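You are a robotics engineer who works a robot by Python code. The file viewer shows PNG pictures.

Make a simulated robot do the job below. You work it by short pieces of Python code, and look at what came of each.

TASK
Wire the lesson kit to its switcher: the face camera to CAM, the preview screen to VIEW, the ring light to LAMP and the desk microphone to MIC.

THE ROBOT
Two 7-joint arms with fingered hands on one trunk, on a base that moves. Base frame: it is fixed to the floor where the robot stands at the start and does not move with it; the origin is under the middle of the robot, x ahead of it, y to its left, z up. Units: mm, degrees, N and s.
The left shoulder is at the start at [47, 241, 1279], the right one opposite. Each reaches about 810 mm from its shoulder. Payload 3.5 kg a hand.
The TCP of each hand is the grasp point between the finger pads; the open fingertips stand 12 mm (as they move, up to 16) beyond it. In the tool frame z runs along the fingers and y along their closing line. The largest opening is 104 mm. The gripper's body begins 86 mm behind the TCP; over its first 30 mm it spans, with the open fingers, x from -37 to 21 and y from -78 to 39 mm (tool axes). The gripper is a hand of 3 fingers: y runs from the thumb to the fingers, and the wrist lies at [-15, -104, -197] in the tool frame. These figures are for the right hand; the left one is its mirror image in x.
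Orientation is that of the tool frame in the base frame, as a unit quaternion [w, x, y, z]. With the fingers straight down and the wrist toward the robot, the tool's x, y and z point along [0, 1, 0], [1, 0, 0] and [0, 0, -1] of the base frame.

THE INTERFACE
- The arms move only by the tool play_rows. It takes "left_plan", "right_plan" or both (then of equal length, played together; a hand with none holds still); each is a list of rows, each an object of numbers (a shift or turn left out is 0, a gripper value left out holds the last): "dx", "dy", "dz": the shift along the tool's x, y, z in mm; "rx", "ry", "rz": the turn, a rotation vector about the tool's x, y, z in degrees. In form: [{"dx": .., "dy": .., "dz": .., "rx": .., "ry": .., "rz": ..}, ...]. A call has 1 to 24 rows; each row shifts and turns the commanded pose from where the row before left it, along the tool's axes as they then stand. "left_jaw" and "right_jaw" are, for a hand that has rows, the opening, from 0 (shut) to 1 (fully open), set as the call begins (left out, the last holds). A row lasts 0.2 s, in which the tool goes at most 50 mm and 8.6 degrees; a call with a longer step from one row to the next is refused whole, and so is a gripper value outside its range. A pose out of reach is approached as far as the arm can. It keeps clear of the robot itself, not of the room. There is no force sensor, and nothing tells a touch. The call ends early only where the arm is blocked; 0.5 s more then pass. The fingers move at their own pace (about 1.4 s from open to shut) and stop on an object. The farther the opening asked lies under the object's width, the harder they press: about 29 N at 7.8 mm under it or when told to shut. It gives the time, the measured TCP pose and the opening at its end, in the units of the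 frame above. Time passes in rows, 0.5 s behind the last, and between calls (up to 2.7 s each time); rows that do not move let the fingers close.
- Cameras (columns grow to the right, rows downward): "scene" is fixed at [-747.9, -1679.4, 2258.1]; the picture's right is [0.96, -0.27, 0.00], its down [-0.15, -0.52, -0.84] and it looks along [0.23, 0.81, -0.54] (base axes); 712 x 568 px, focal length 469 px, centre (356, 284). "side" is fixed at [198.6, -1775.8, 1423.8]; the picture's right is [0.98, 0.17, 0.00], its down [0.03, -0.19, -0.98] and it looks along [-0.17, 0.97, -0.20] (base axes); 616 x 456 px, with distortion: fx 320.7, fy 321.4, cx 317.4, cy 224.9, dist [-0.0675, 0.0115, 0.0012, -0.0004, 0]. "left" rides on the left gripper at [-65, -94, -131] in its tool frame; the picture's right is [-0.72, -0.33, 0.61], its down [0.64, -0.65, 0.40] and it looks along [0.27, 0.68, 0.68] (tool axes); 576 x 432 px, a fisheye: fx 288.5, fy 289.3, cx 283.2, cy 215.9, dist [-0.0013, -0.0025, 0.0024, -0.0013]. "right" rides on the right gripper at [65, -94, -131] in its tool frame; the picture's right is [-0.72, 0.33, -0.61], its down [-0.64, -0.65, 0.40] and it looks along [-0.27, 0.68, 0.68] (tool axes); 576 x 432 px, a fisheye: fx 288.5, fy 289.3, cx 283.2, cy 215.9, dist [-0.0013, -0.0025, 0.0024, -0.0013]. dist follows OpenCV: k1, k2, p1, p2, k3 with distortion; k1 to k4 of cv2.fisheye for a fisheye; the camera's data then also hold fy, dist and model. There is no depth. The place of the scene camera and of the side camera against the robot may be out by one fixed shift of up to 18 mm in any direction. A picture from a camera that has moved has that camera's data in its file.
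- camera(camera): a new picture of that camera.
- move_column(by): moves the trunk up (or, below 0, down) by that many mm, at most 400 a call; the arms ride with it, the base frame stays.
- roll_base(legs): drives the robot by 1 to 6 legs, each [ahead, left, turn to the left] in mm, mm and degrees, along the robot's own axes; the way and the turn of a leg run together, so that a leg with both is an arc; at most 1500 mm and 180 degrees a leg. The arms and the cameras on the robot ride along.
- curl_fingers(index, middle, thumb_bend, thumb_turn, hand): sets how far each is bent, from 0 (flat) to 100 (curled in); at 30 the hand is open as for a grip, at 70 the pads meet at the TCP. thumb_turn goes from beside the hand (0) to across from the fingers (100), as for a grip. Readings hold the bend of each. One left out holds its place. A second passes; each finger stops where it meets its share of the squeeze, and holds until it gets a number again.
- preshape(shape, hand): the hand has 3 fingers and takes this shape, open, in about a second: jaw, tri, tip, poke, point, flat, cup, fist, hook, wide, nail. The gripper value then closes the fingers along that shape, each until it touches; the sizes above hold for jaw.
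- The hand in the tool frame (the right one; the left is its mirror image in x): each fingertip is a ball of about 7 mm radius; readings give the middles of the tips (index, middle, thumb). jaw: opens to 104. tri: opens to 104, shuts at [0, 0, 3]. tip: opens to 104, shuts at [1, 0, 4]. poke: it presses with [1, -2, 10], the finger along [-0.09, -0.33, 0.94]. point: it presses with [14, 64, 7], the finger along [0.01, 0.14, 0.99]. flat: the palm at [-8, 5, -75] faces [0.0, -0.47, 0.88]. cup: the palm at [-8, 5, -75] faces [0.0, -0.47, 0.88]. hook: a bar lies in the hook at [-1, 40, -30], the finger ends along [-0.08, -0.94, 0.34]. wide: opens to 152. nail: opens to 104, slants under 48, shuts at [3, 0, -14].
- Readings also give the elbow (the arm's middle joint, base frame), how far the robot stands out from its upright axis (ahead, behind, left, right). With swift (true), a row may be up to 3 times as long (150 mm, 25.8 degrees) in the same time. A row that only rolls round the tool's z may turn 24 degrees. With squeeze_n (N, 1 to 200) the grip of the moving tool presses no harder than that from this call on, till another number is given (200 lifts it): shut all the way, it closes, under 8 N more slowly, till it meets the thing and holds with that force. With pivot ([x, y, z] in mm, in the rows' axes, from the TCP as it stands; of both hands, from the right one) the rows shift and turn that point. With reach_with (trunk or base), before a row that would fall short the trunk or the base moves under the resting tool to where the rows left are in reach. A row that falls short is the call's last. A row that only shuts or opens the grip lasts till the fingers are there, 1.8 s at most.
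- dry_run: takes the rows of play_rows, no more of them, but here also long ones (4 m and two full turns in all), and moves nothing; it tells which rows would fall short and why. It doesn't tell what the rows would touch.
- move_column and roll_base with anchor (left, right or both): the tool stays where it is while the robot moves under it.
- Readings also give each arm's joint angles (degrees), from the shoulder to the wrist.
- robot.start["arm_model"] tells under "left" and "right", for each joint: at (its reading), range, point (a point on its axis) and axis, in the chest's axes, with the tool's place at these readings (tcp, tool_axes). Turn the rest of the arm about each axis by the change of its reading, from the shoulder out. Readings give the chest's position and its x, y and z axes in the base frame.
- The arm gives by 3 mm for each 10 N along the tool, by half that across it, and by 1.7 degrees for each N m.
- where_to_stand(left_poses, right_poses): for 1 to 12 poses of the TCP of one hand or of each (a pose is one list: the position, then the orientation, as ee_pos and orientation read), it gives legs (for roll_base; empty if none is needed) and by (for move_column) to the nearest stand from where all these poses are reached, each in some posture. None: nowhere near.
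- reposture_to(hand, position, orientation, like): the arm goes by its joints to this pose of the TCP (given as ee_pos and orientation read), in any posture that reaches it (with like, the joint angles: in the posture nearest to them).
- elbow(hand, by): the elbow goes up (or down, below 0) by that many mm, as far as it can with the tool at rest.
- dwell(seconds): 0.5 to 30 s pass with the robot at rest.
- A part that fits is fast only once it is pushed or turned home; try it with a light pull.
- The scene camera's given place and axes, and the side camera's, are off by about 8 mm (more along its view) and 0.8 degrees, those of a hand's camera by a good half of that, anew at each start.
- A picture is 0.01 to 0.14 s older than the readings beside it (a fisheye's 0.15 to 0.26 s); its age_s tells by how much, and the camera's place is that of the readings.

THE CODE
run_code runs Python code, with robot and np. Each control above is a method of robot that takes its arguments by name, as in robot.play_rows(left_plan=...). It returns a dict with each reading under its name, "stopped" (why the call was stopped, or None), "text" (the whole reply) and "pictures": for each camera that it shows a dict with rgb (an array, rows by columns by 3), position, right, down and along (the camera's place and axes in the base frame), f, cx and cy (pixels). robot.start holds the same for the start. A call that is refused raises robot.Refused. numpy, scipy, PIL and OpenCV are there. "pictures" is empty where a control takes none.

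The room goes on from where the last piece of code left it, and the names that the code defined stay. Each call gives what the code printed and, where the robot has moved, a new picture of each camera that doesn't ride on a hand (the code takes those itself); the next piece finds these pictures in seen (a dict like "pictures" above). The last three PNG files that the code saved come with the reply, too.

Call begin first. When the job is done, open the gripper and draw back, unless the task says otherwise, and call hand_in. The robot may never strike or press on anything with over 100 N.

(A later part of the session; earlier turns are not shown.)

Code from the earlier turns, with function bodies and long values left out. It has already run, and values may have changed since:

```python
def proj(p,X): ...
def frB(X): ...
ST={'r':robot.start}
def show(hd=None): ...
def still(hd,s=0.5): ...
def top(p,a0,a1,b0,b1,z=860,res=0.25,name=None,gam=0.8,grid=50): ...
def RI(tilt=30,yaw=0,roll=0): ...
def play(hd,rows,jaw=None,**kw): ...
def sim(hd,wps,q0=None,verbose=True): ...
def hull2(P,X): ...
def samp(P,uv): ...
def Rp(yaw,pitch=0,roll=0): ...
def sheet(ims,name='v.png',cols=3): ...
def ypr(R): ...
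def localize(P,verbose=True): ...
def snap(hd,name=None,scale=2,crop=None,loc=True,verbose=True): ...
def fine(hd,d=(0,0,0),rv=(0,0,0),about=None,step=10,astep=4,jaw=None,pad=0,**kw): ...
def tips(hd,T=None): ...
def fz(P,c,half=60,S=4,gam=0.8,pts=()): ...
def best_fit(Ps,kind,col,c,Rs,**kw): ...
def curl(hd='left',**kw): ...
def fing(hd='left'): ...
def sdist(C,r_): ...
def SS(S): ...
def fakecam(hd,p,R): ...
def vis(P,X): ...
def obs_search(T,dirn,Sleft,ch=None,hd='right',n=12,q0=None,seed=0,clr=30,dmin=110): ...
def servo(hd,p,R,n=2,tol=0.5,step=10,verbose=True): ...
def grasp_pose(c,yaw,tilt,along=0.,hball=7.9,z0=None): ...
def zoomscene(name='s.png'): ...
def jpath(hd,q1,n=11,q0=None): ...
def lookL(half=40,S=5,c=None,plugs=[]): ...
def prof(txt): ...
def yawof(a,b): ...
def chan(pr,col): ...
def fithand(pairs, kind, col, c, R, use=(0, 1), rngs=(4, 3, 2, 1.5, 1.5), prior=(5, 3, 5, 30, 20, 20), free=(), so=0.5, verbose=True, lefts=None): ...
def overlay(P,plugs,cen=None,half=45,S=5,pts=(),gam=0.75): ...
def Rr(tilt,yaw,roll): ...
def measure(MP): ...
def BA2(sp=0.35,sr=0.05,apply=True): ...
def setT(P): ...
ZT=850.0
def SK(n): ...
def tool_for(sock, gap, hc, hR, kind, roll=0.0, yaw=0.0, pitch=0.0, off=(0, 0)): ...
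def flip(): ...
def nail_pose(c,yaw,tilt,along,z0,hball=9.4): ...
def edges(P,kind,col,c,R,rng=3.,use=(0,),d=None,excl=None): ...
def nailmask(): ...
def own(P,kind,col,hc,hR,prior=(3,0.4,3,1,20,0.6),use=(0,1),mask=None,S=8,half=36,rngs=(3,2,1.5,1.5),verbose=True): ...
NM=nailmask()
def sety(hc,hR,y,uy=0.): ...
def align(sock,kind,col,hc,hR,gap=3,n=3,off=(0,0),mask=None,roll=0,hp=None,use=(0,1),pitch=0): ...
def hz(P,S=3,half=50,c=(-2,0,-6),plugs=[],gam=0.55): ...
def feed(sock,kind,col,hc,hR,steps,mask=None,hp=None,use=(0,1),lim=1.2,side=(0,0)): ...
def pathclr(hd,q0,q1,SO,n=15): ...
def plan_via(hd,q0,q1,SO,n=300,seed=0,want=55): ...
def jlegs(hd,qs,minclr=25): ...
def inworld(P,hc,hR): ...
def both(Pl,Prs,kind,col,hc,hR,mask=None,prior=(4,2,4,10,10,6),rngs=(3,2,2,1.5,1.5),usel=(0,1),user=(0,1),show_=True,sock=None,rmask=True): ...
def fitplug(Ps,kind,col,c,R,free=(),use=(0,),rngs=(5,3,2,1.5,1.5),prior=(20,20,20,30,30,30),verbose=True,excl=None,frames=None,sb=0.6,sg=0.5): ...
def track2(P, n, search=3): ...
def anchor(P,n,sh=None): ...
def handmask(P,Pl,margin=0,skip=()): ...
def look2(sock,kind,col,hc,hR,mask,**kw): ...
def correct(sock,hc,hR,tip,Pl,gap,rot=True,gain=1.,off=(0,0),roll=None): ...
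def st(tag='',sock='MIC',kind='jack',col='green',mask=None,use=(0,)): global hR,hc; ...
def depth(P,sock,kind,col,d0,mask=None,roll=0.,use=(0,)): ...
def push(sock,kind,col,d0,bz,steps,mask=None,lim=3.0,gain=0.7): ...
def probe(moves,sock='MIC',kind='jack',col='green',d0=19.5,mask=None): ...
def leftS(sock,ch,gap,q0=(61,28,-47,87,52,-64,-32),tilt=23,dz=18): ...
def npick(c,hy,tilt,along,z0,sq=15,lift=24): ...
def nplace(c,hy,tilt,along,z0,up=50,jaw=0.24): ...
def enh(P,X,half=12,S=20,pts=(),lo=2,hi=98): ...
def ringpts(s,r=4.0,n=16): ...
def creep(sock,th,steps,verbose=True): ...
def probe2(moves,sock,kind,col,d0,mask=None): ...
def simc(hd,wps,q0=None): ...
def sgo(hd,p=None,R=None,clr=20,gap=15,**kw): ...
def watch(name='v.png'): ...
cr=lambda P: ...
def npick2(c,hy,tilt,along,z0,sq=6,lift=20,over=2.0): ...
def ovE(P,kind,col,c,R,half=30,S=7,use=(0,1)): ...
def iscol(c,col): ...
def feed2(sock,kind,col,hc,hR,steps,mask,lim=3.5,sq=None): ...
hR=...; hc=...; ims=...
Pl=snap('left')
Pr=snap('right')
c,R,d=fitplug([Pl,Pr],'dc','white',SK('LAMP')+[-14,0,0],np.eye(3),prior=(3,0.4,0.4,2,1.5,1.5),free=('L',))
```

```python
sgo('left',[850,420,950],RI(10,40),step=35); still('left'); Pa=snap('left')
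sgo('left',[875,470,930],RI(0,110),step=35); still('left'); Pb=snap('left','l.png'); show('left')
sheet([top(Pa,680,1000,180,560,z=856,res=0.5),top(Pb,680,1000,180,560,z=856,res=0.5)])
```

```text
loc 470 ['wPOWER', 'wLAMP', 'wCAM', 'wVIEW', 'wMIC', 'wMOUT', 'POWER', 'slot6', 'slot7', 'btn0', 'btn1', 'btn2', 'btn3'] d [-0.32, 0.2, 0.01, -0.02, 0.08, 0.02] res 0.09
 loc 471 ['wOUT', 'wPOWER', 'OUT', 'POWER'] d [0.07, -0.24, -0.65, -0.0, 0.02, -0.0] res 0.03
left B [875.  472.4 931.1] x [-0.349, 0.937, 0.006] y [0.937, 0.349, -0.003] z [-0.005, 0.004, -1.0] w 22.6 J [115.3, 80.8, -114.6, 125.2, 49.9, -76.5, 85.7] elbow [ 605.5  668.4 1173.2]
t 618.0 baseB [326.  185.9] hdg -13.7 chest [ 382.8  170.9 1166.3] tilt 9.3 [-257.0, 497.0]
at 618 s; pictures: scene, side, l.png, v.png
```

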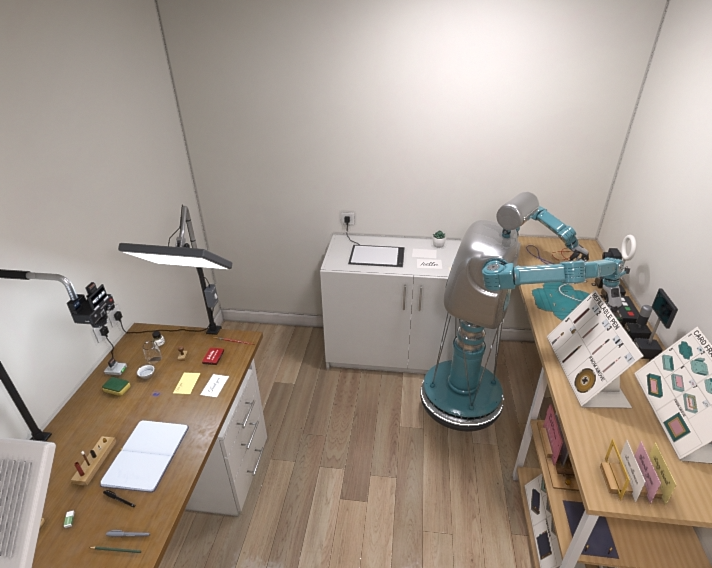

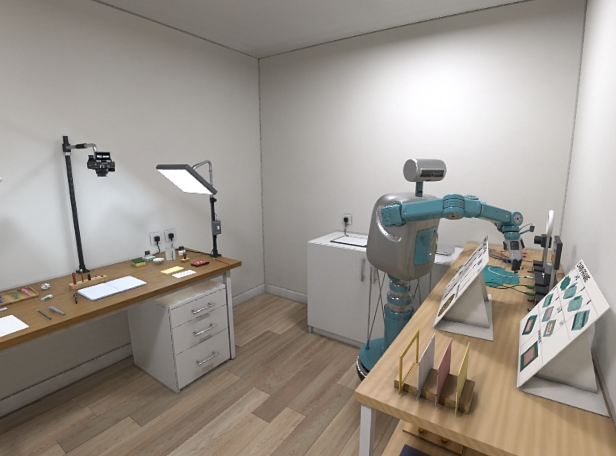

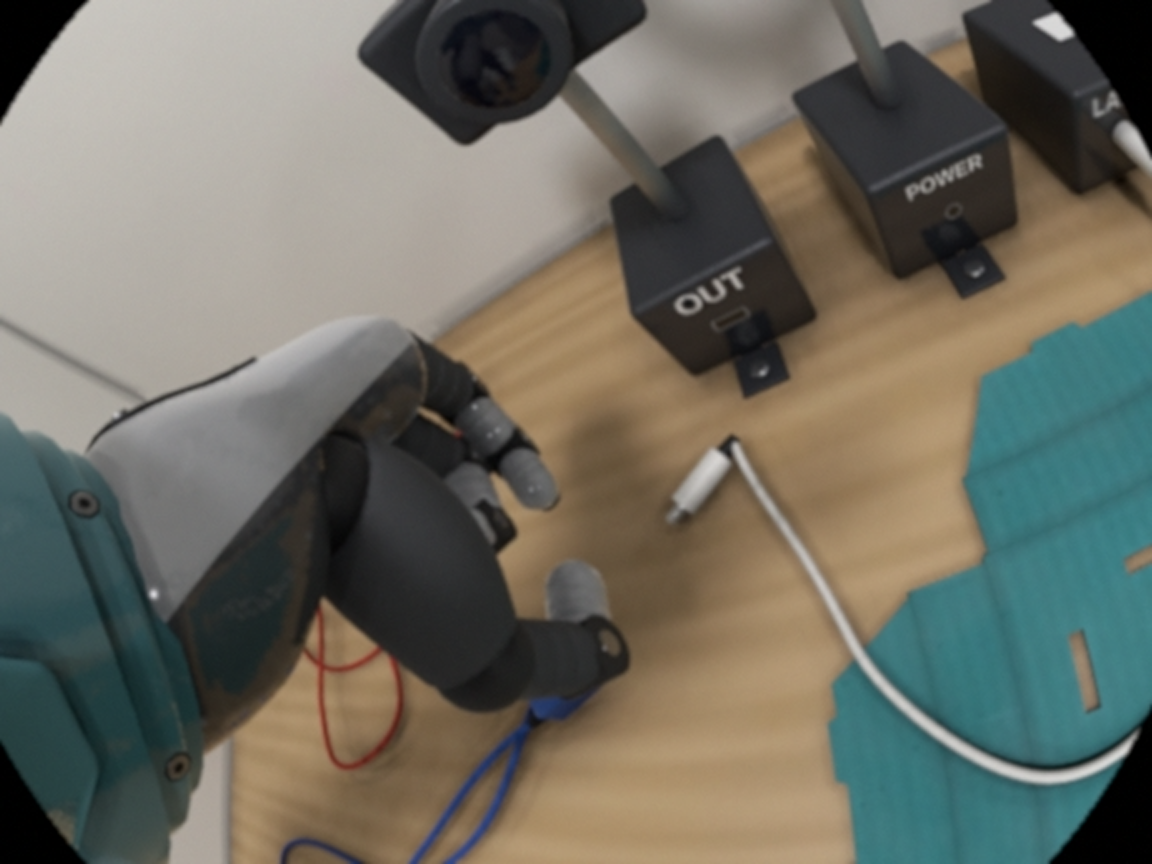

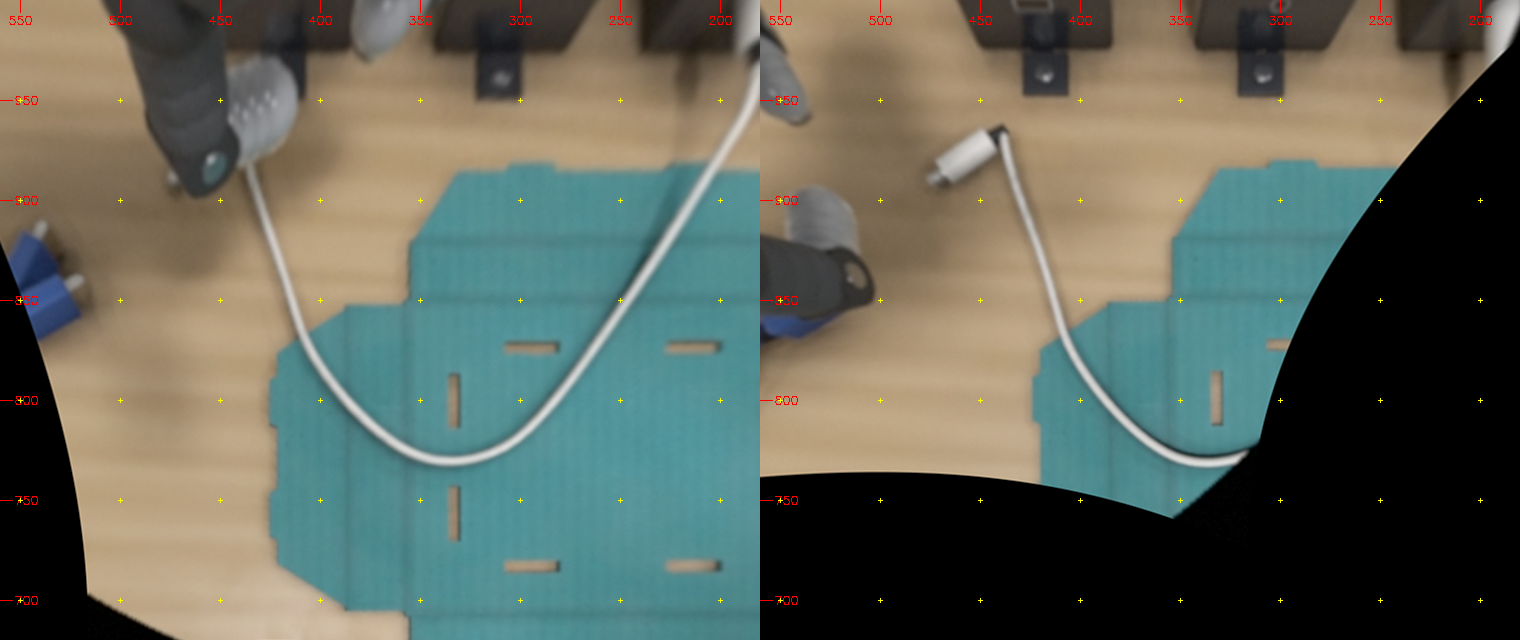

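```python
sgo('left',[905,470,895],RI(10,125),step=30); still('left'); Pc=snap('left')
c,R,d=fitplug([Pb,Pc],'dc','white',[921,458,857],Rp(125),use=(0,1),prior=(8,8,2,1,8,10),rngs=(6,4,3,2,1.5)); yaw=ypr(R)[0]
sheet([ovE(P,'dc','white',c,R) for P in (Pb,Pc)])
for tilt in (15,25):
    p_,R_=nail_pose(c,yaw,tilt,-2,ZT+0.3); p2,R2=nail_pose([930,365],0,tilt,-2,ZT+0.3)
    sim('left',[(p_+[0,0,25],R_),(p_,R_),(p_+[-30,-20,25],RI(tilt,90)),(p_+[-40,-60,25],RI(tilt,45)),(p2+[-30,0,25],R2),(p2,R2)])
```

```text
loc 472 ['wOUT', 'OUT', 'POWER'] d [0.01, -0.02, 0.58, -0.04, -0.0, 0.05] res 0.11
dc white c [921.65, 456.52, 856.87] ypr [121.0, -6.2, -0.2] n [72, 86] med px 0.1 sd [0.24, 0.32, 0.56, 0.02, 1.31, 0.84] {} bias [-0.4, 0.2]
[920.5 460.4 871.4] err 0.0 q [ 111.   56. -124.  105.   54.  -83.   97.] el [ 701.  583. 1181.] worst [('cambox', (15, 7)), ('table', (28, 11))] end [('cambox', (15, 7)), ('table', (28, 11))] armgap 232
[920.5 460.4 846.4] err 0.0 q [ 108.   55. -124.  103.   52.  -81.   99.] el [ 706.  577. 1171.] worst [('table', (3, 11)), ('cambox', (11, 7))] end [('table', (3, 11)), ('cambox', (11, 7))] armgap 233
[890.5 440.4 871.4] err 0.0 q [ 115.   67. -128.  121.   41.  -70.   78.] el [ 660.  627. 1179.] worst [('table', (11, 11)), ('cambox', (19, 7))] end [('table', (28, 11)), ('cambox', (44, 7))] armgap 238
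[880.5 400.4 871.4] err 0.0 q [ 122.   75. -135.  121.   48.  -38.   31.] el [ 625.  653. 1176.] worst [('table', (28, 11)), ('cambox', (49, 7))] end [('table', (28, 11)), ('cambox', (70, 8))] armgap 273
[903.9 364.  871.4] err 0.0 q [ 110.   67. -121.   99.  121.  -36.  -71.] el [ 661.  627. 1168.] worst [('table', (28, 11)), ('cambox', (68, 8))] end [('table', (28, 11)), ('camhead', (52, 3))] armgap 259
[933.9 364.  846.4] err 0.0 q [ 103.   62. -117.   88.  128.  -36.  -79.] el [ 682.  607. 1154.] worst [('table', (3, 11)), ('camhead', (22, 3))] end [('table', (3, 11)), ('camhead', (22, 3))] armgap 262
[919.3 462.3 872.6] err 0.0 q [ 110.   49. -125.   99.   57.  -90.   93.] el [ 721.  553. 1183.] worst [('cambox', (9, 7)), ('camhead', (26, 4))] end [('cambox', (9, 7)), ('camhead', (26, 4))] armgap 209
[919.3 462.3 847.6] err 0.0 q [ 107.   48. -125.   97.   56.  -87.   95.] el [ 725.  548. 1171.] worst [('table', (3, 11)), ('cambox', (6, 7))] end [('table', (3, 11)), ('cambox', (6, 7))] armgap 212
[889.3 442.3 872.6] err 0.0 q [ 116.   60. -130.  120.   40.  -79.   80.] el [ 686.  600. 1187.] worst [('table', (11, 11)), ('cambox', (17, 7))] end [('table', (28, 11)), ('cambox', (45, 7))] armgap 222
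[879.3 402.3 872.6] err 0.0 q [ 123.   73. -138.  127.   30.  -46.   43.] el [ 634.  647. 1180.] worst [('table', (28, 11)), ('cambox', (51, 7))] end [('table', (28, 11)), ('cambox', (76, 10))] armgap 259
[906.2 364.  872.6] err 0.0 q [ 116.   70. -130.  106.  110.  -24.  -67.] el [ 647.  638. 1176.] worst [('table', (28, 11)), ('cambox', (75, 10))] end [('table', (28, 11)), ('cambox', (67, 11))] armgap 259
[936.2 364.  847.6] err 0.0 q [ 107.   65. -124.   96.  120.  -23.  -78.] el [ 669.  620. 1161.] worst [('table', (3, 11)), ('cambox', (37, 11))] end [('table', (3, 11)), ('cambox', (37, 11))] armgap 262
at 620 s; pictures: scene, side, v.png
```

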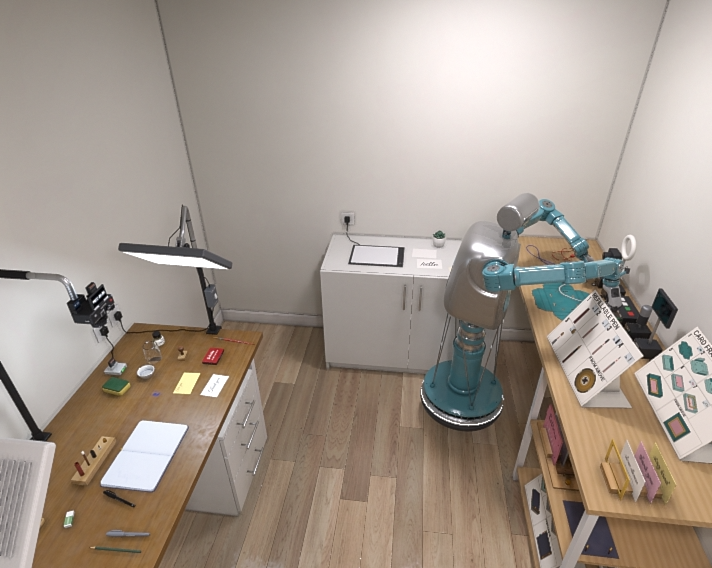

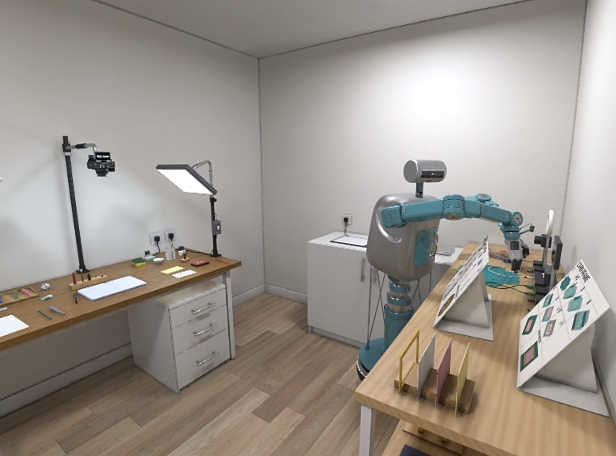

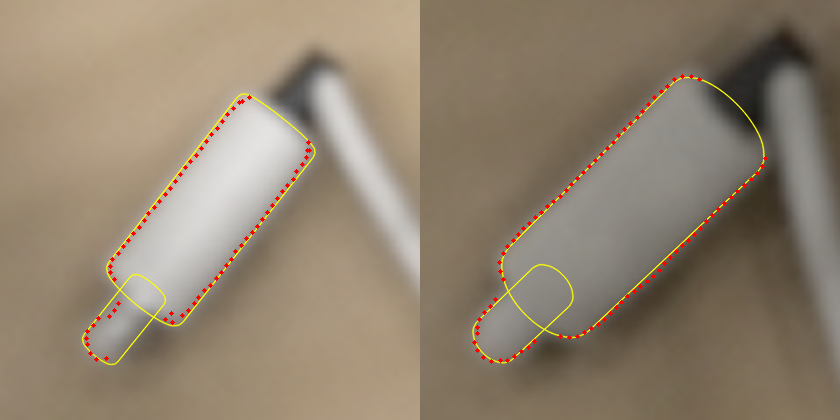

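```python
def npick2(c,hy,tilt,along,z0,sq=6,lift=20,over=2.0,clr=20):
    p_,R_=nail_pose(c,hy,tilt,along,z0)
    sgo('left',p_+[0,0,25],R_,step=30,clr=clr); servo('left',p_+[0,0,10],R_,n=1,verbose=False); P=servo('left',p_+[0,0,3],R_,n=1,verbose=False); zc=p_[2]+3
    for i in range(2):
        dz=-(3+over)/2; fine('left',[0,0,dz],step=3,pad=1); zc+=dz; P=snap('left',verbose=False); t_=tips('left',P['T'])[[0,2]]
        print('cmd',round(zc-p_[2],1),'is',(P['T'][0]-p_).round(1).tolist(),'tips z',t_[:,2].round(1).tolist(),len(P['obs']))
    play('left',[{}],jaw=0.,squeeze_n=sq); still('left'); fing(); P1=snap('left',verbose=False)
    fine('left',[0,0,lift],step=7,pad=1); P2=snap('left',verbose=False); fing()
    return P,P1,P2
Ps=npick2(c,yaw,5,0,ZT+0.3,sq=8,clr=14); ims=[hz(P,S=3) for P in Ps]
if ST['r']['left_width']>3:
    p2,R2=nail_pose([890,392],-10,5,0,ZT+0.3)
    for w in [([895,440,868],RI(5,90)),([885,410,868],RI(5,40)),(p2+[0,0,18],R2)]: sgo('left',*w,step=12,astep=6,clr=14); print(ST['r']['left_width'])
    P=servo('left',p2+[0,0,1],R2,n=1,step=6,verbose=False); ims.append(hz(P,S=3))
    play('left',[{}],jaw=0.22); still('left'); fine('left',[-12,0,30],step=10); sgo('left',[850,380,900],RI(25,10),step=25); still('left'); Pa=snap('left','l.png')
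sheet(ims,cols=4)
```

```text
cmd 0.5 is [-0.0, 0.4, 2.5] tips z [861.8, 862.8] 3
cmd -2.0 is [0.3, 0.6, -0.0] tips z [859.2, 860.3] 1
nail [75.0, 100.0, 50.0, 100.0] [[-4.8, 8.6, -14.0], [8.5, -3.8, -56.8], [-2.3, -12.4, -16.2]] 6.6
nail [75.0, 100.0, 50.0, 100.0] [[-4.8, 8.6, -14.0], [7.8, -3.4, -58.7], [-2.3, -12.4, -16.2]] 6.5
6.5
5.9
6.0
 loc 483 ['wOUT', 'wMIC', 'wMOUT', 'OUT'] d [-0.65, 0.98, 0.19, -0.03, 0.02, -0.07] res 0.07
at 638 s; pictures: scene, side, l.png, v.png
```

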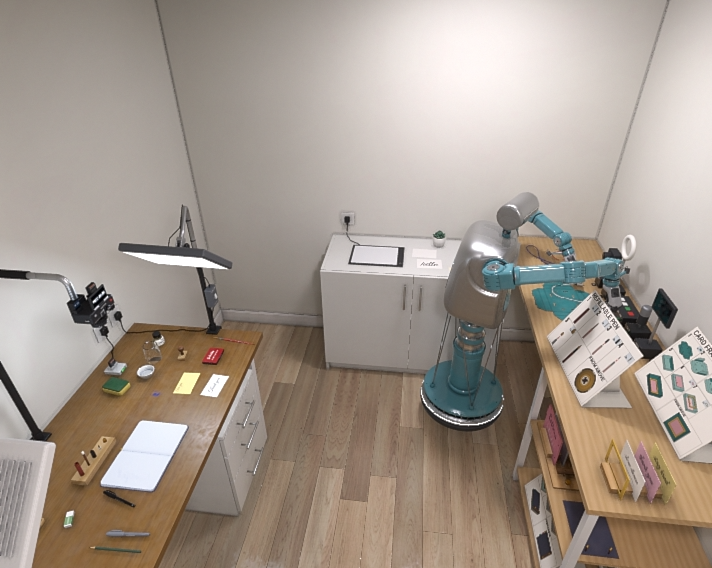

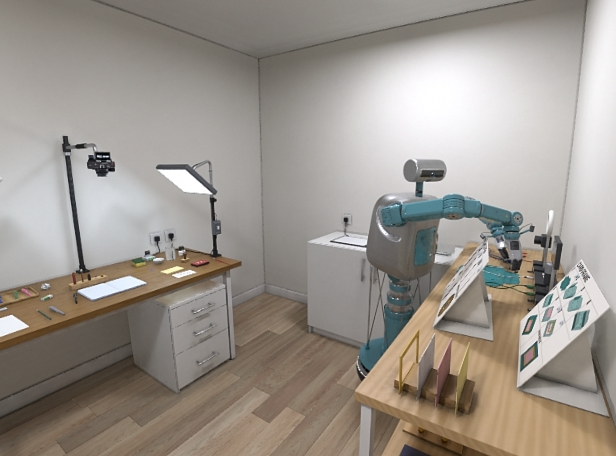

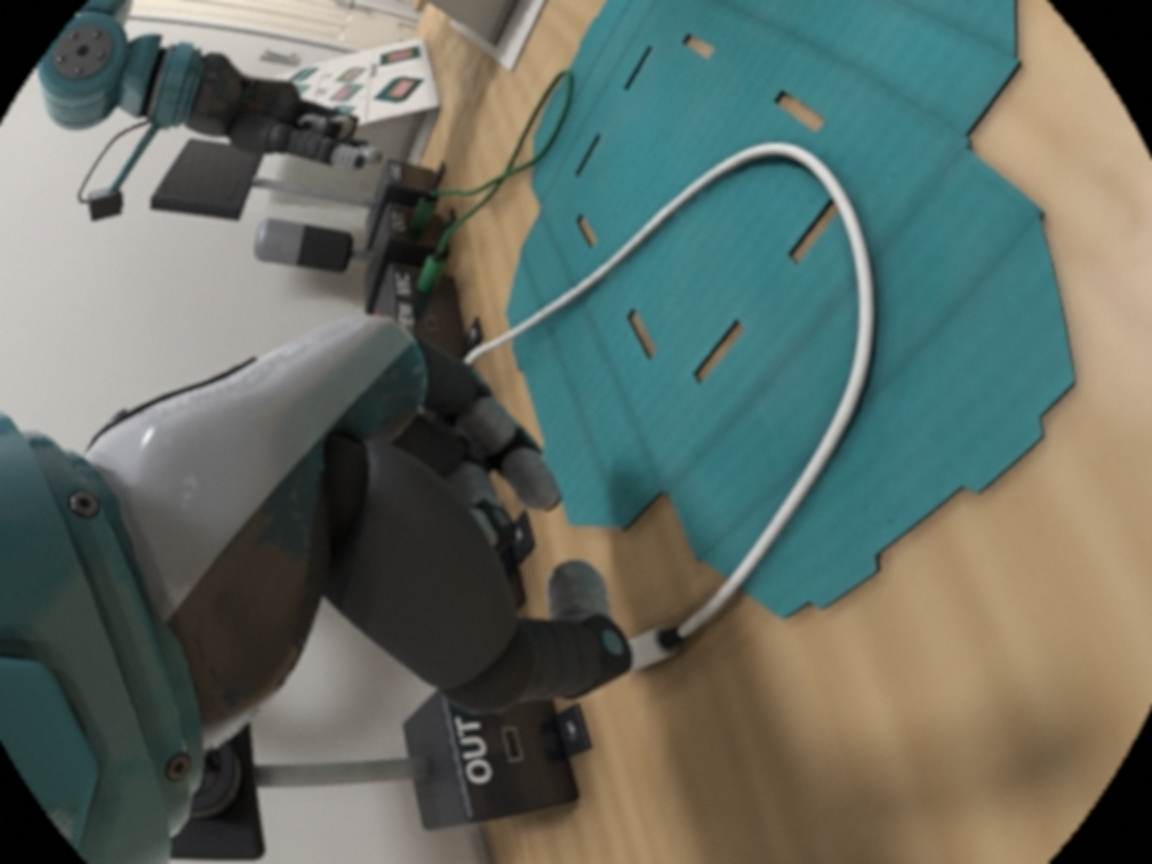

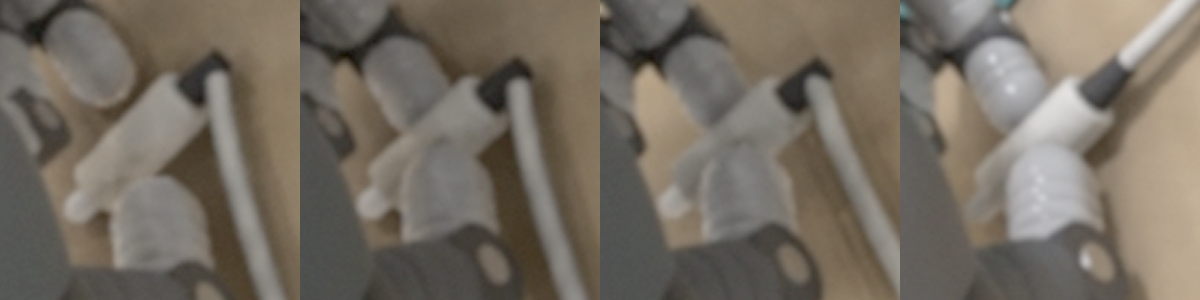

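```python
sgo('left',[860,440,900],RI(20,60),step=25); still('left'); Pb=snap('left'); sgo('left',[885,420,890],RI(25,25),step=25); still('left'); Pc=snap('left')
c,R,d=fitplug([Pa,Pb,Pc],'dc','white',[888,400,857],Rp(25),use=(0,1),prior=(10,10,2,1,8,20),rngs=(10,8,6,4,3,2,1.5)); yaw=ypr(R)[0]
sheet([ovE(P,'dc','white',c,R,half=40,S=5) for P in (Pa,Pb,Pc)]+[top(Pb,820,960,330,470,z=856,res=0.35)],cols=4)
```

```text
loc 484 ['wPOWER', 'wLAMP', 'POWER', 'btn0'] d [-0.01, 0.45, 0.14, -0.01, -0.01, 0.01] res 0.05
 loc 485 ['wLAMP', 'wCAM', 'wVIEW', 'wMIC', 'wMOUT'] d [-0.22, 0.28, -0.02, -0.01, 0.01, -0.07] res 0.1
dc white c [886.04, 401.97, 857.43] ypr [18.3, -31.5, -1.9] n [21, 17, 21] med px 0.39 sd [1.19, 0.48, 0.9, 0.47, 1.22, 1.79] {} bias [0.0, 0.0, -0.9]
at 642 s; pictures: scene, side, v.png
```

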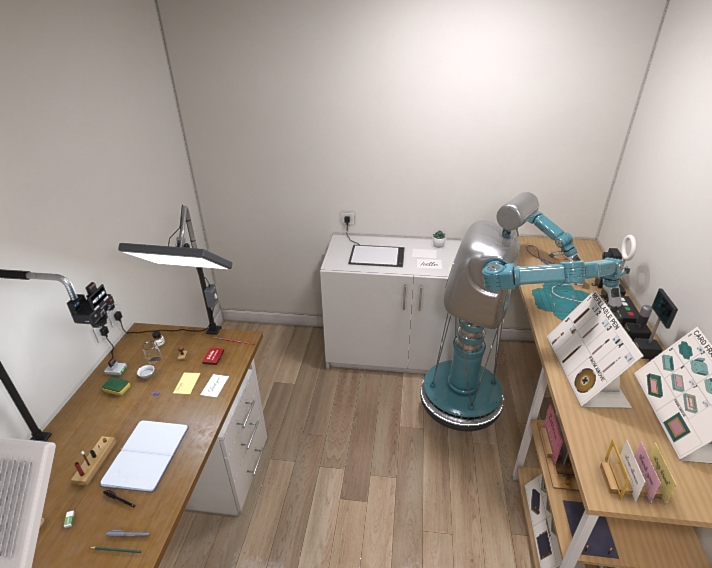

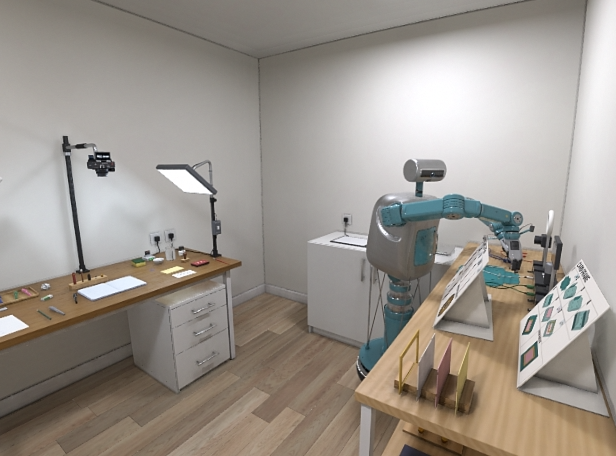

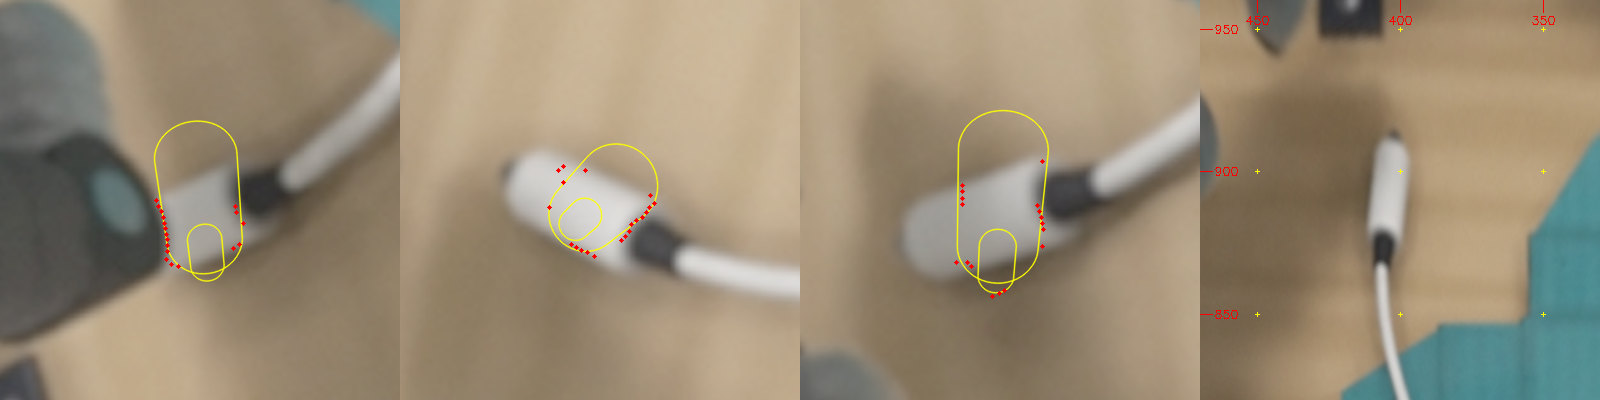

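```python
c,R,d=fitplug([Pa,Pb,Pc],'dc','white',[890,404.5,857],Rp(-5),use=(0,),prior=(10,10,2,1,8,20),rngs=(5,4,3,2,1.5)); yaw=ypr(R)[0]
ims=[ovE(P,'dc','white',c,R,half=40,S=5) for P in (Pa,Pb,Pc)]; cW,RW=c.copy(),R.copy()
assert abs(yaw+5)<6 and abs(ypr(R)[1])<9
Ps=npick2(c,yaw,28,-4,ZT+0.3,sq=7,lift=24)
T=Ps[1]['T']; hc=T[1].T@(cW-T[0]); hR=T[1].T@RW; hc[1]=-2.2; print(hc,hR[:,0]); ims+=[hz(P,S=4) for P in Ps]
sheet(ims,cols=3)
print(proj(Pr,frB([950,250,880])),proj(Pr,frB([930,250,880])),proj(Pr,frB([930,235,880])))
```

```text
dc white c [887.88, 404.2, 857.81] ypr [-6.1, 0.4, 0.0] n [32, 50, 56] med px 0.12 sd [0.35, 0.06, 0.17, 0.01, 0.97, 0.28] {} bias [0.4, -0.3, -0.1]
cmd 0.5 is [1.0, 0.8, 1.1] tips z [859.5, 860.5] 2
cmd -2.0 is [0.6, 0.8, 0.7] tips z [859.3, 860.1] 2
nail [75.0, 97.0, 50.0, 100.0] [[-3.2, 8.9, -14.3], [8.5, -3.8, -52.7], [-2.5, -13.7, -15.1]] 7.1
nail [75.0, 97.0, 50.0, 100.0] [[-2.9, 9.3, -12.7], [8.5, -3.8, -52.7], [-2.5, -13.7, -15.1]] 7.0
[  0.2  -2.2 -11.1] [ 0.9 -0.   0.5]
[ 39.3 380. ] [ 55.7 397.1] [ 64.1 387.9]
at 650 s; pictures: scene, side, v.png
```

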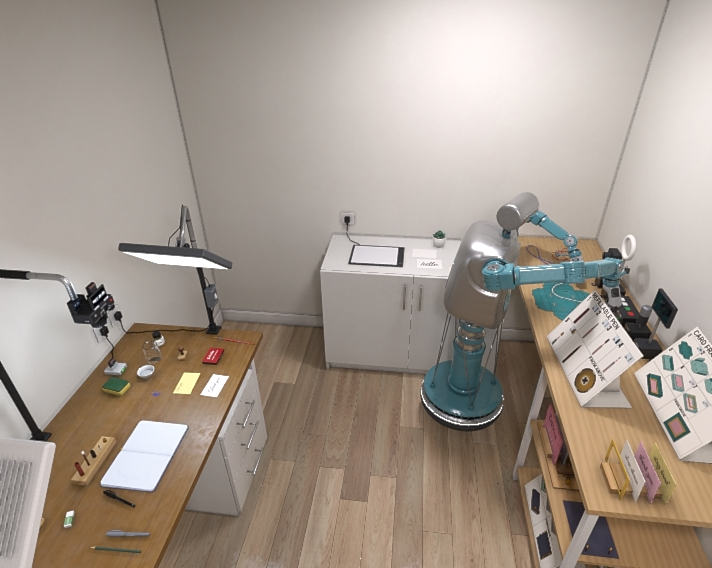

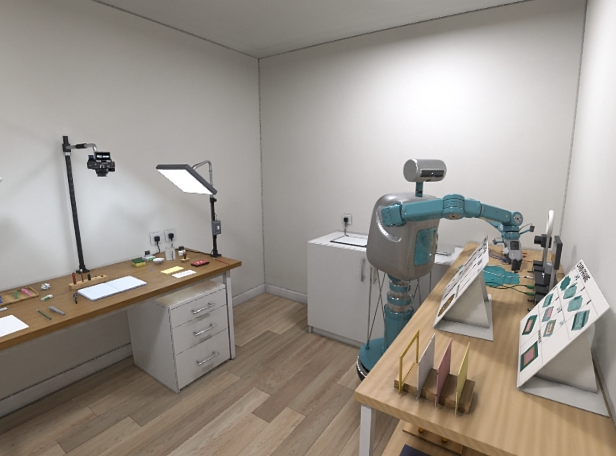

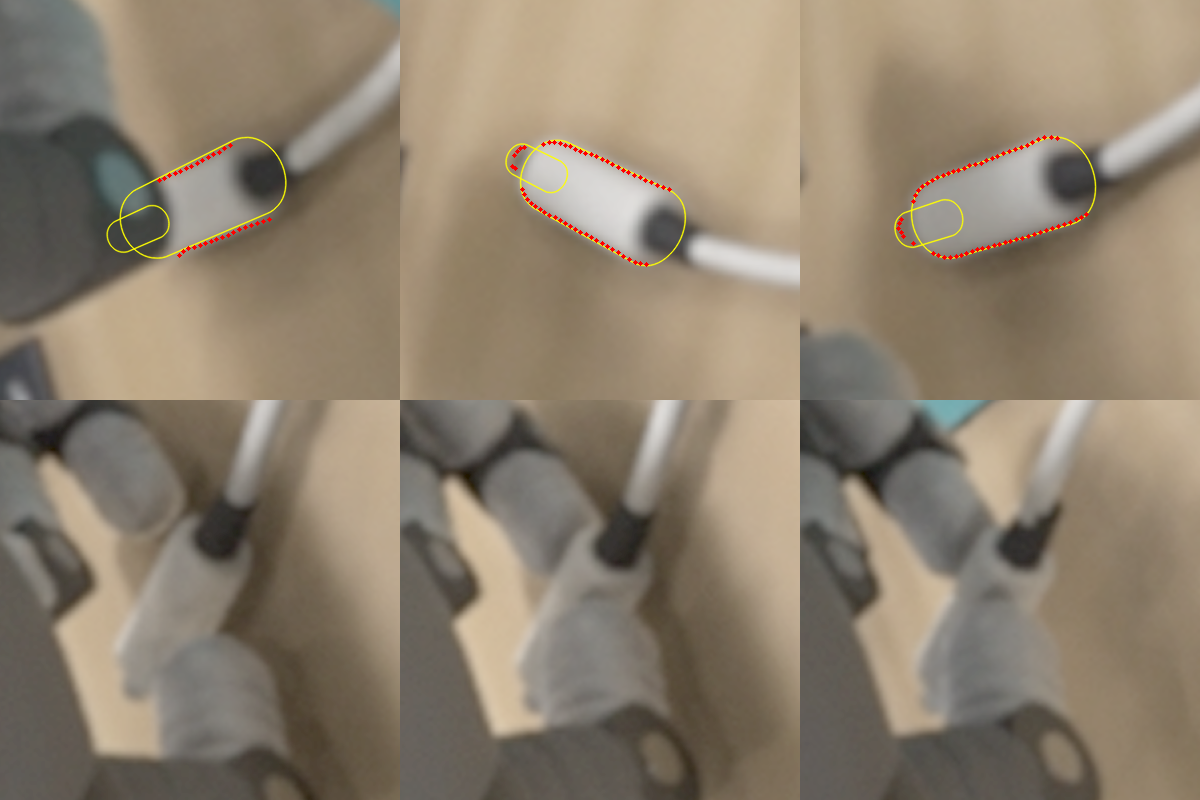

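```python
sgo('left',[900,320,885],RI(28,0),step=15); pairs=[]
for p in ([930,250,900],[922,240,897],[935,245,905]):
    sgo('left',p,RI(28,0),step=15); still('left'); pairs.append((snap('left',verbose=False),snap('right',verbose=False)))
IM=[]; H=[]
for Pl,Pr in pairs:
    c1,R1,ims,tip=both(Pl,Pr,'dc','white',hc,hR,NM,prior=(3,1.5,3,10,10,5),rngs=(4,3,2,1.5,1.5)); IM+=ims; H.append((c1,R1)); print('   tip in hand',(c1+R1[:,0]*23.1).round(2).tolist())
sheet(IM,cols=4)
```

```text
both t 656.0 hc [0.5, -2.36, -8.67] u [0.916, -0.01, 0.401] | ypr [0.7, 4.6, -0.3] tip [949.46, 251.73, 907.57] [50, 17] w 7.0
   tip in hand [21.66, -2.6, 0.61]
both t 656.0 hc [0.27, -2.98, -9.7] u [0.913, 0.011, 0.407] | ypr [-0.5, 3.7, 0.2] tip [940.74, 242.13, 906.56] [50, 29] w 7.0
   tip in hand [21.37, -2.72, -0.31]
both t 656.0 hc [0.58, -2.24, -8.49] u [0.918, -0.012, 0.395] | ypr [0.3, 4.9, 0.2] tip [954.33, 247.04, 915.98] [55, 13] w 7.0
   tip in hand [21.8, -2.52, 0.64]
at 656 s; pictures: scene, side, v.png
```

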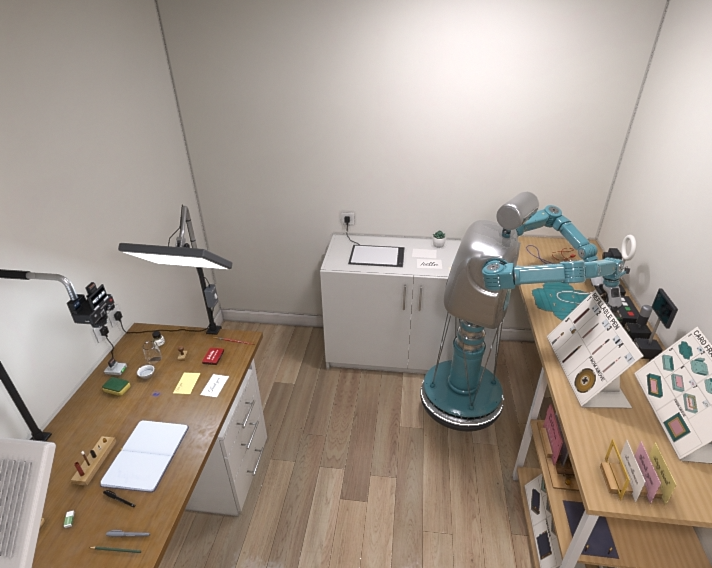

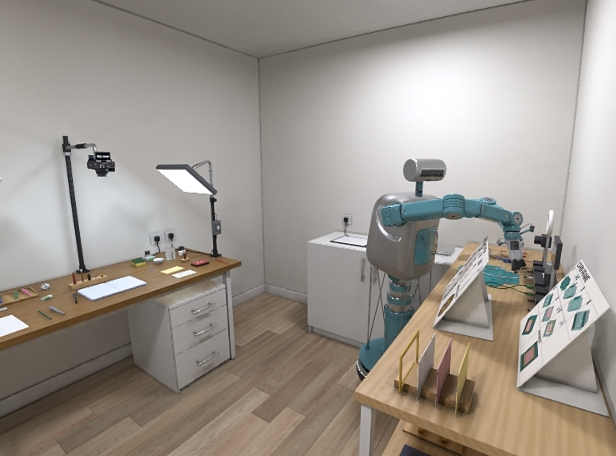

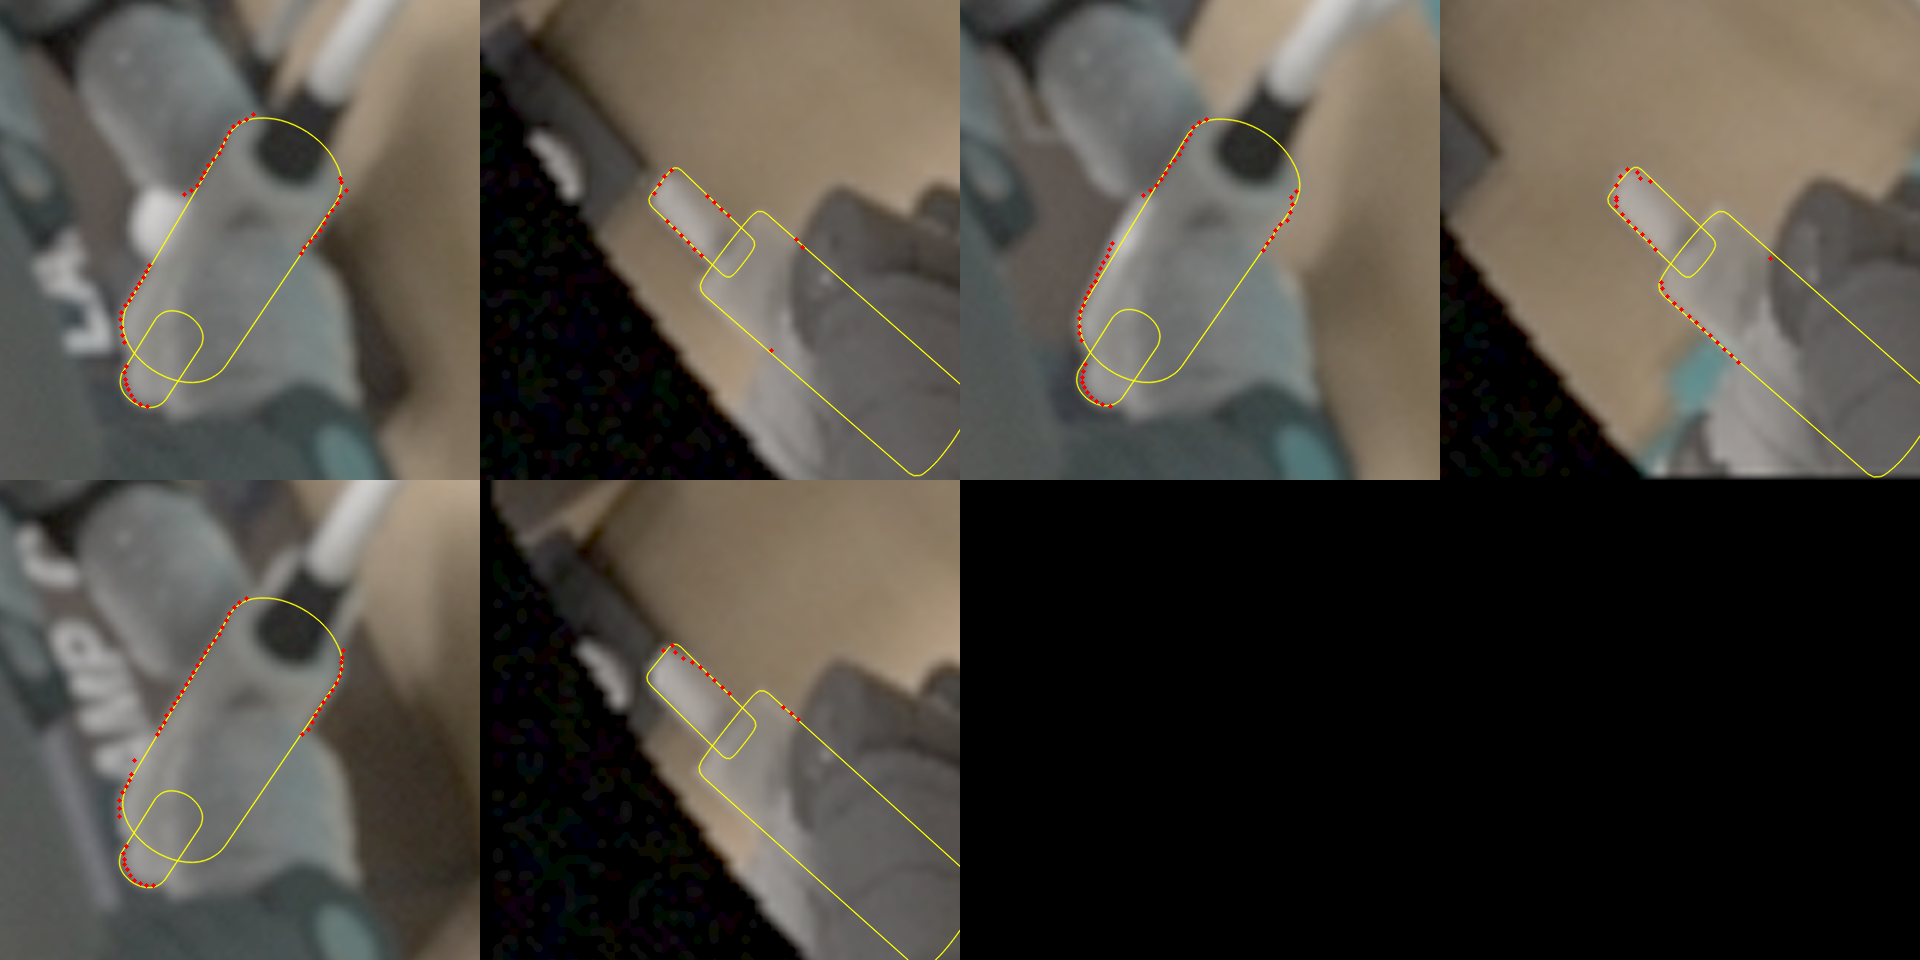

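```python
p2,R2=nail_pose([930,348],0,35,-4,ZT+0.3)
sgo('left',[920,300,895],RI(30,0),step=15); sgo('left',p2+[0,0,20],R2,step=15); P=servo('left',p2+[0,0,5],R2,n=1,step=6,verbose=False); ims=[hz(P,S=3)]
fine('left',[0,0,-6],step=2,pad=1); P=snap('left',verbose=False); ims.append(hz(P,S=3)); print(P['T'][0]-p2); fing()
play('left',[{}],jaw=0.13); P=snap('left',verbose=False); ims.append(hz(P,S=3)); fine('left',[0,0,-1],pad=1)
play('left',[{}],jaw=0.,squeeze_n=7); still('left'); fing(); P=snap('left',verbose=False); ims.append(hz(P,S=3)); print(P['T'][0]-p2)
fine('left',[0,0,24],step=7,pad=1); P=snap('left',verbose=False); ims.append(hz(P,S=3)); fing()
sheet(ims,cols=5)
```

```text
[ 1.8 -0.1  1. ]
nail [75.0, 97.0, 50.0, 100.0] [[-3.2, 9.5, -13.6], [8.5, -3.8, -52.7], [-2.5, -13.7, -15.1]] 7.0
nail [74.0, 97.0, 50.0, 100.0] [[-2.7, 10.5, -14.4], [8.8, -3.2, -53.7], [-3.2, -13.1, -15.0]] 8.1
[ 1.3 -0.2 -0.2]
nail [74.0, 97.0, 50.0, 100.0] [[-2.7, 10.5, -14.4], [8.8, -3.2, -53.7], [-3.2, -13.1, -15.0]] 7.7
at 665 s; pictures: scene, side, v.png
```

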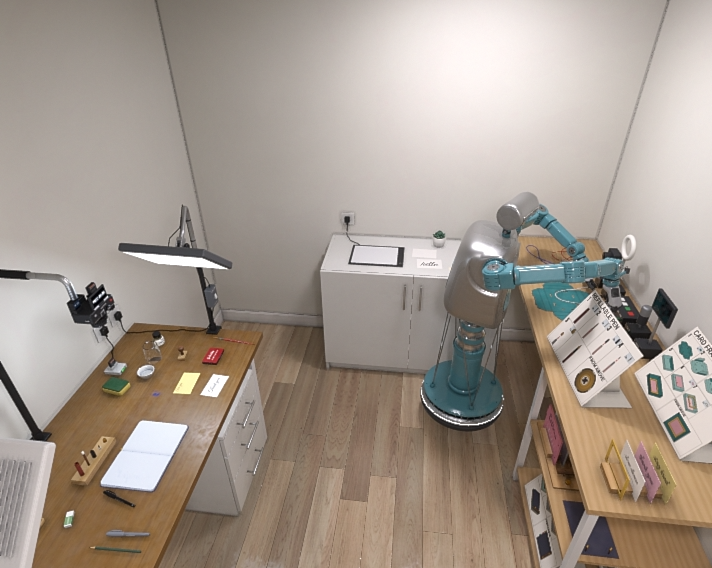

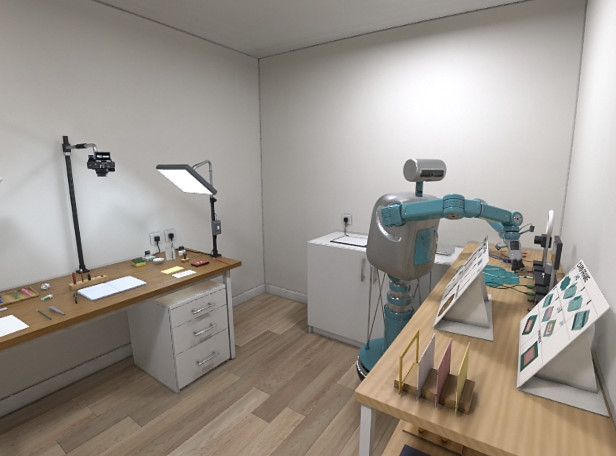

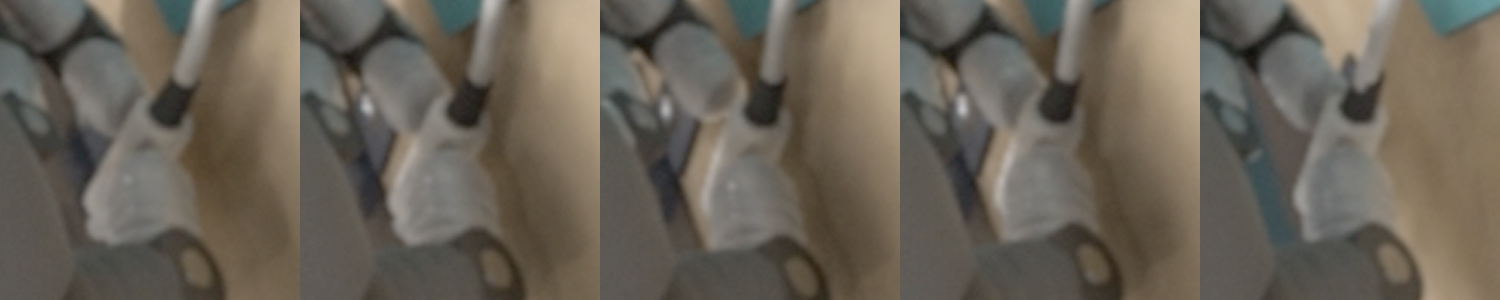

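```python
pairs=[]
for p in ([930,248,900],[922,238,897],[930,232,902]):
    sgo('left',p,RI(34,0),step=15); still('left'); pairs.append((snap('left',verbose=False),snap('right',verbose=False)))
hR=RI(33,0).T@Rp(0); hc=np.array([0.3,-2.3,-9.5]); IM=[]; H=[]
for Pl,Pr in pairs:
    c1,R1,ims,tip=both(Pl,Pr,'dc','white',hc,hR,NM,prior=(3,1.5,3,10,10,5),rngs=(4,3,2,1.5,1.5)); IM+=ims; H.append((c1,R1)); print('   tip in hand',(c1+R1[:,0]*23.1).round(2).tolist())
sheet(IM,cols=4)
```

```text
both t 669.7 hc [0.66, -1.4, -7.59] u [0.857, -0.041, 0.514] | ypr [2.3, 3.0, -0.1] tip [949.85, 251.97, 907.42] [43, 24] w 7.3
   tip in hand [20.45, -2.35, 4.29]
both t 669.7 hc [0.48, -0.62, -7.76] u [0.868, 0.009, 0.496] | ypr [-0.7, 4.3, -0.0] tip [940.37, 238.97, 904.8] [53, 42] w 7.3
   tip in hand [20.54, -0.4, 3.69]
both t 669.7 hc [0.16, -0.78, -8.16] u [0.869, 0.011, 0.494] | ypr [-0.7, 4.4, -0.0] tip [949.01, 231.72, 911.63] [38, 37] w 7.3
   tip in hand [20.23, -0.52, 3.27]
at 670 s; pictures: scene, side, v.png
```

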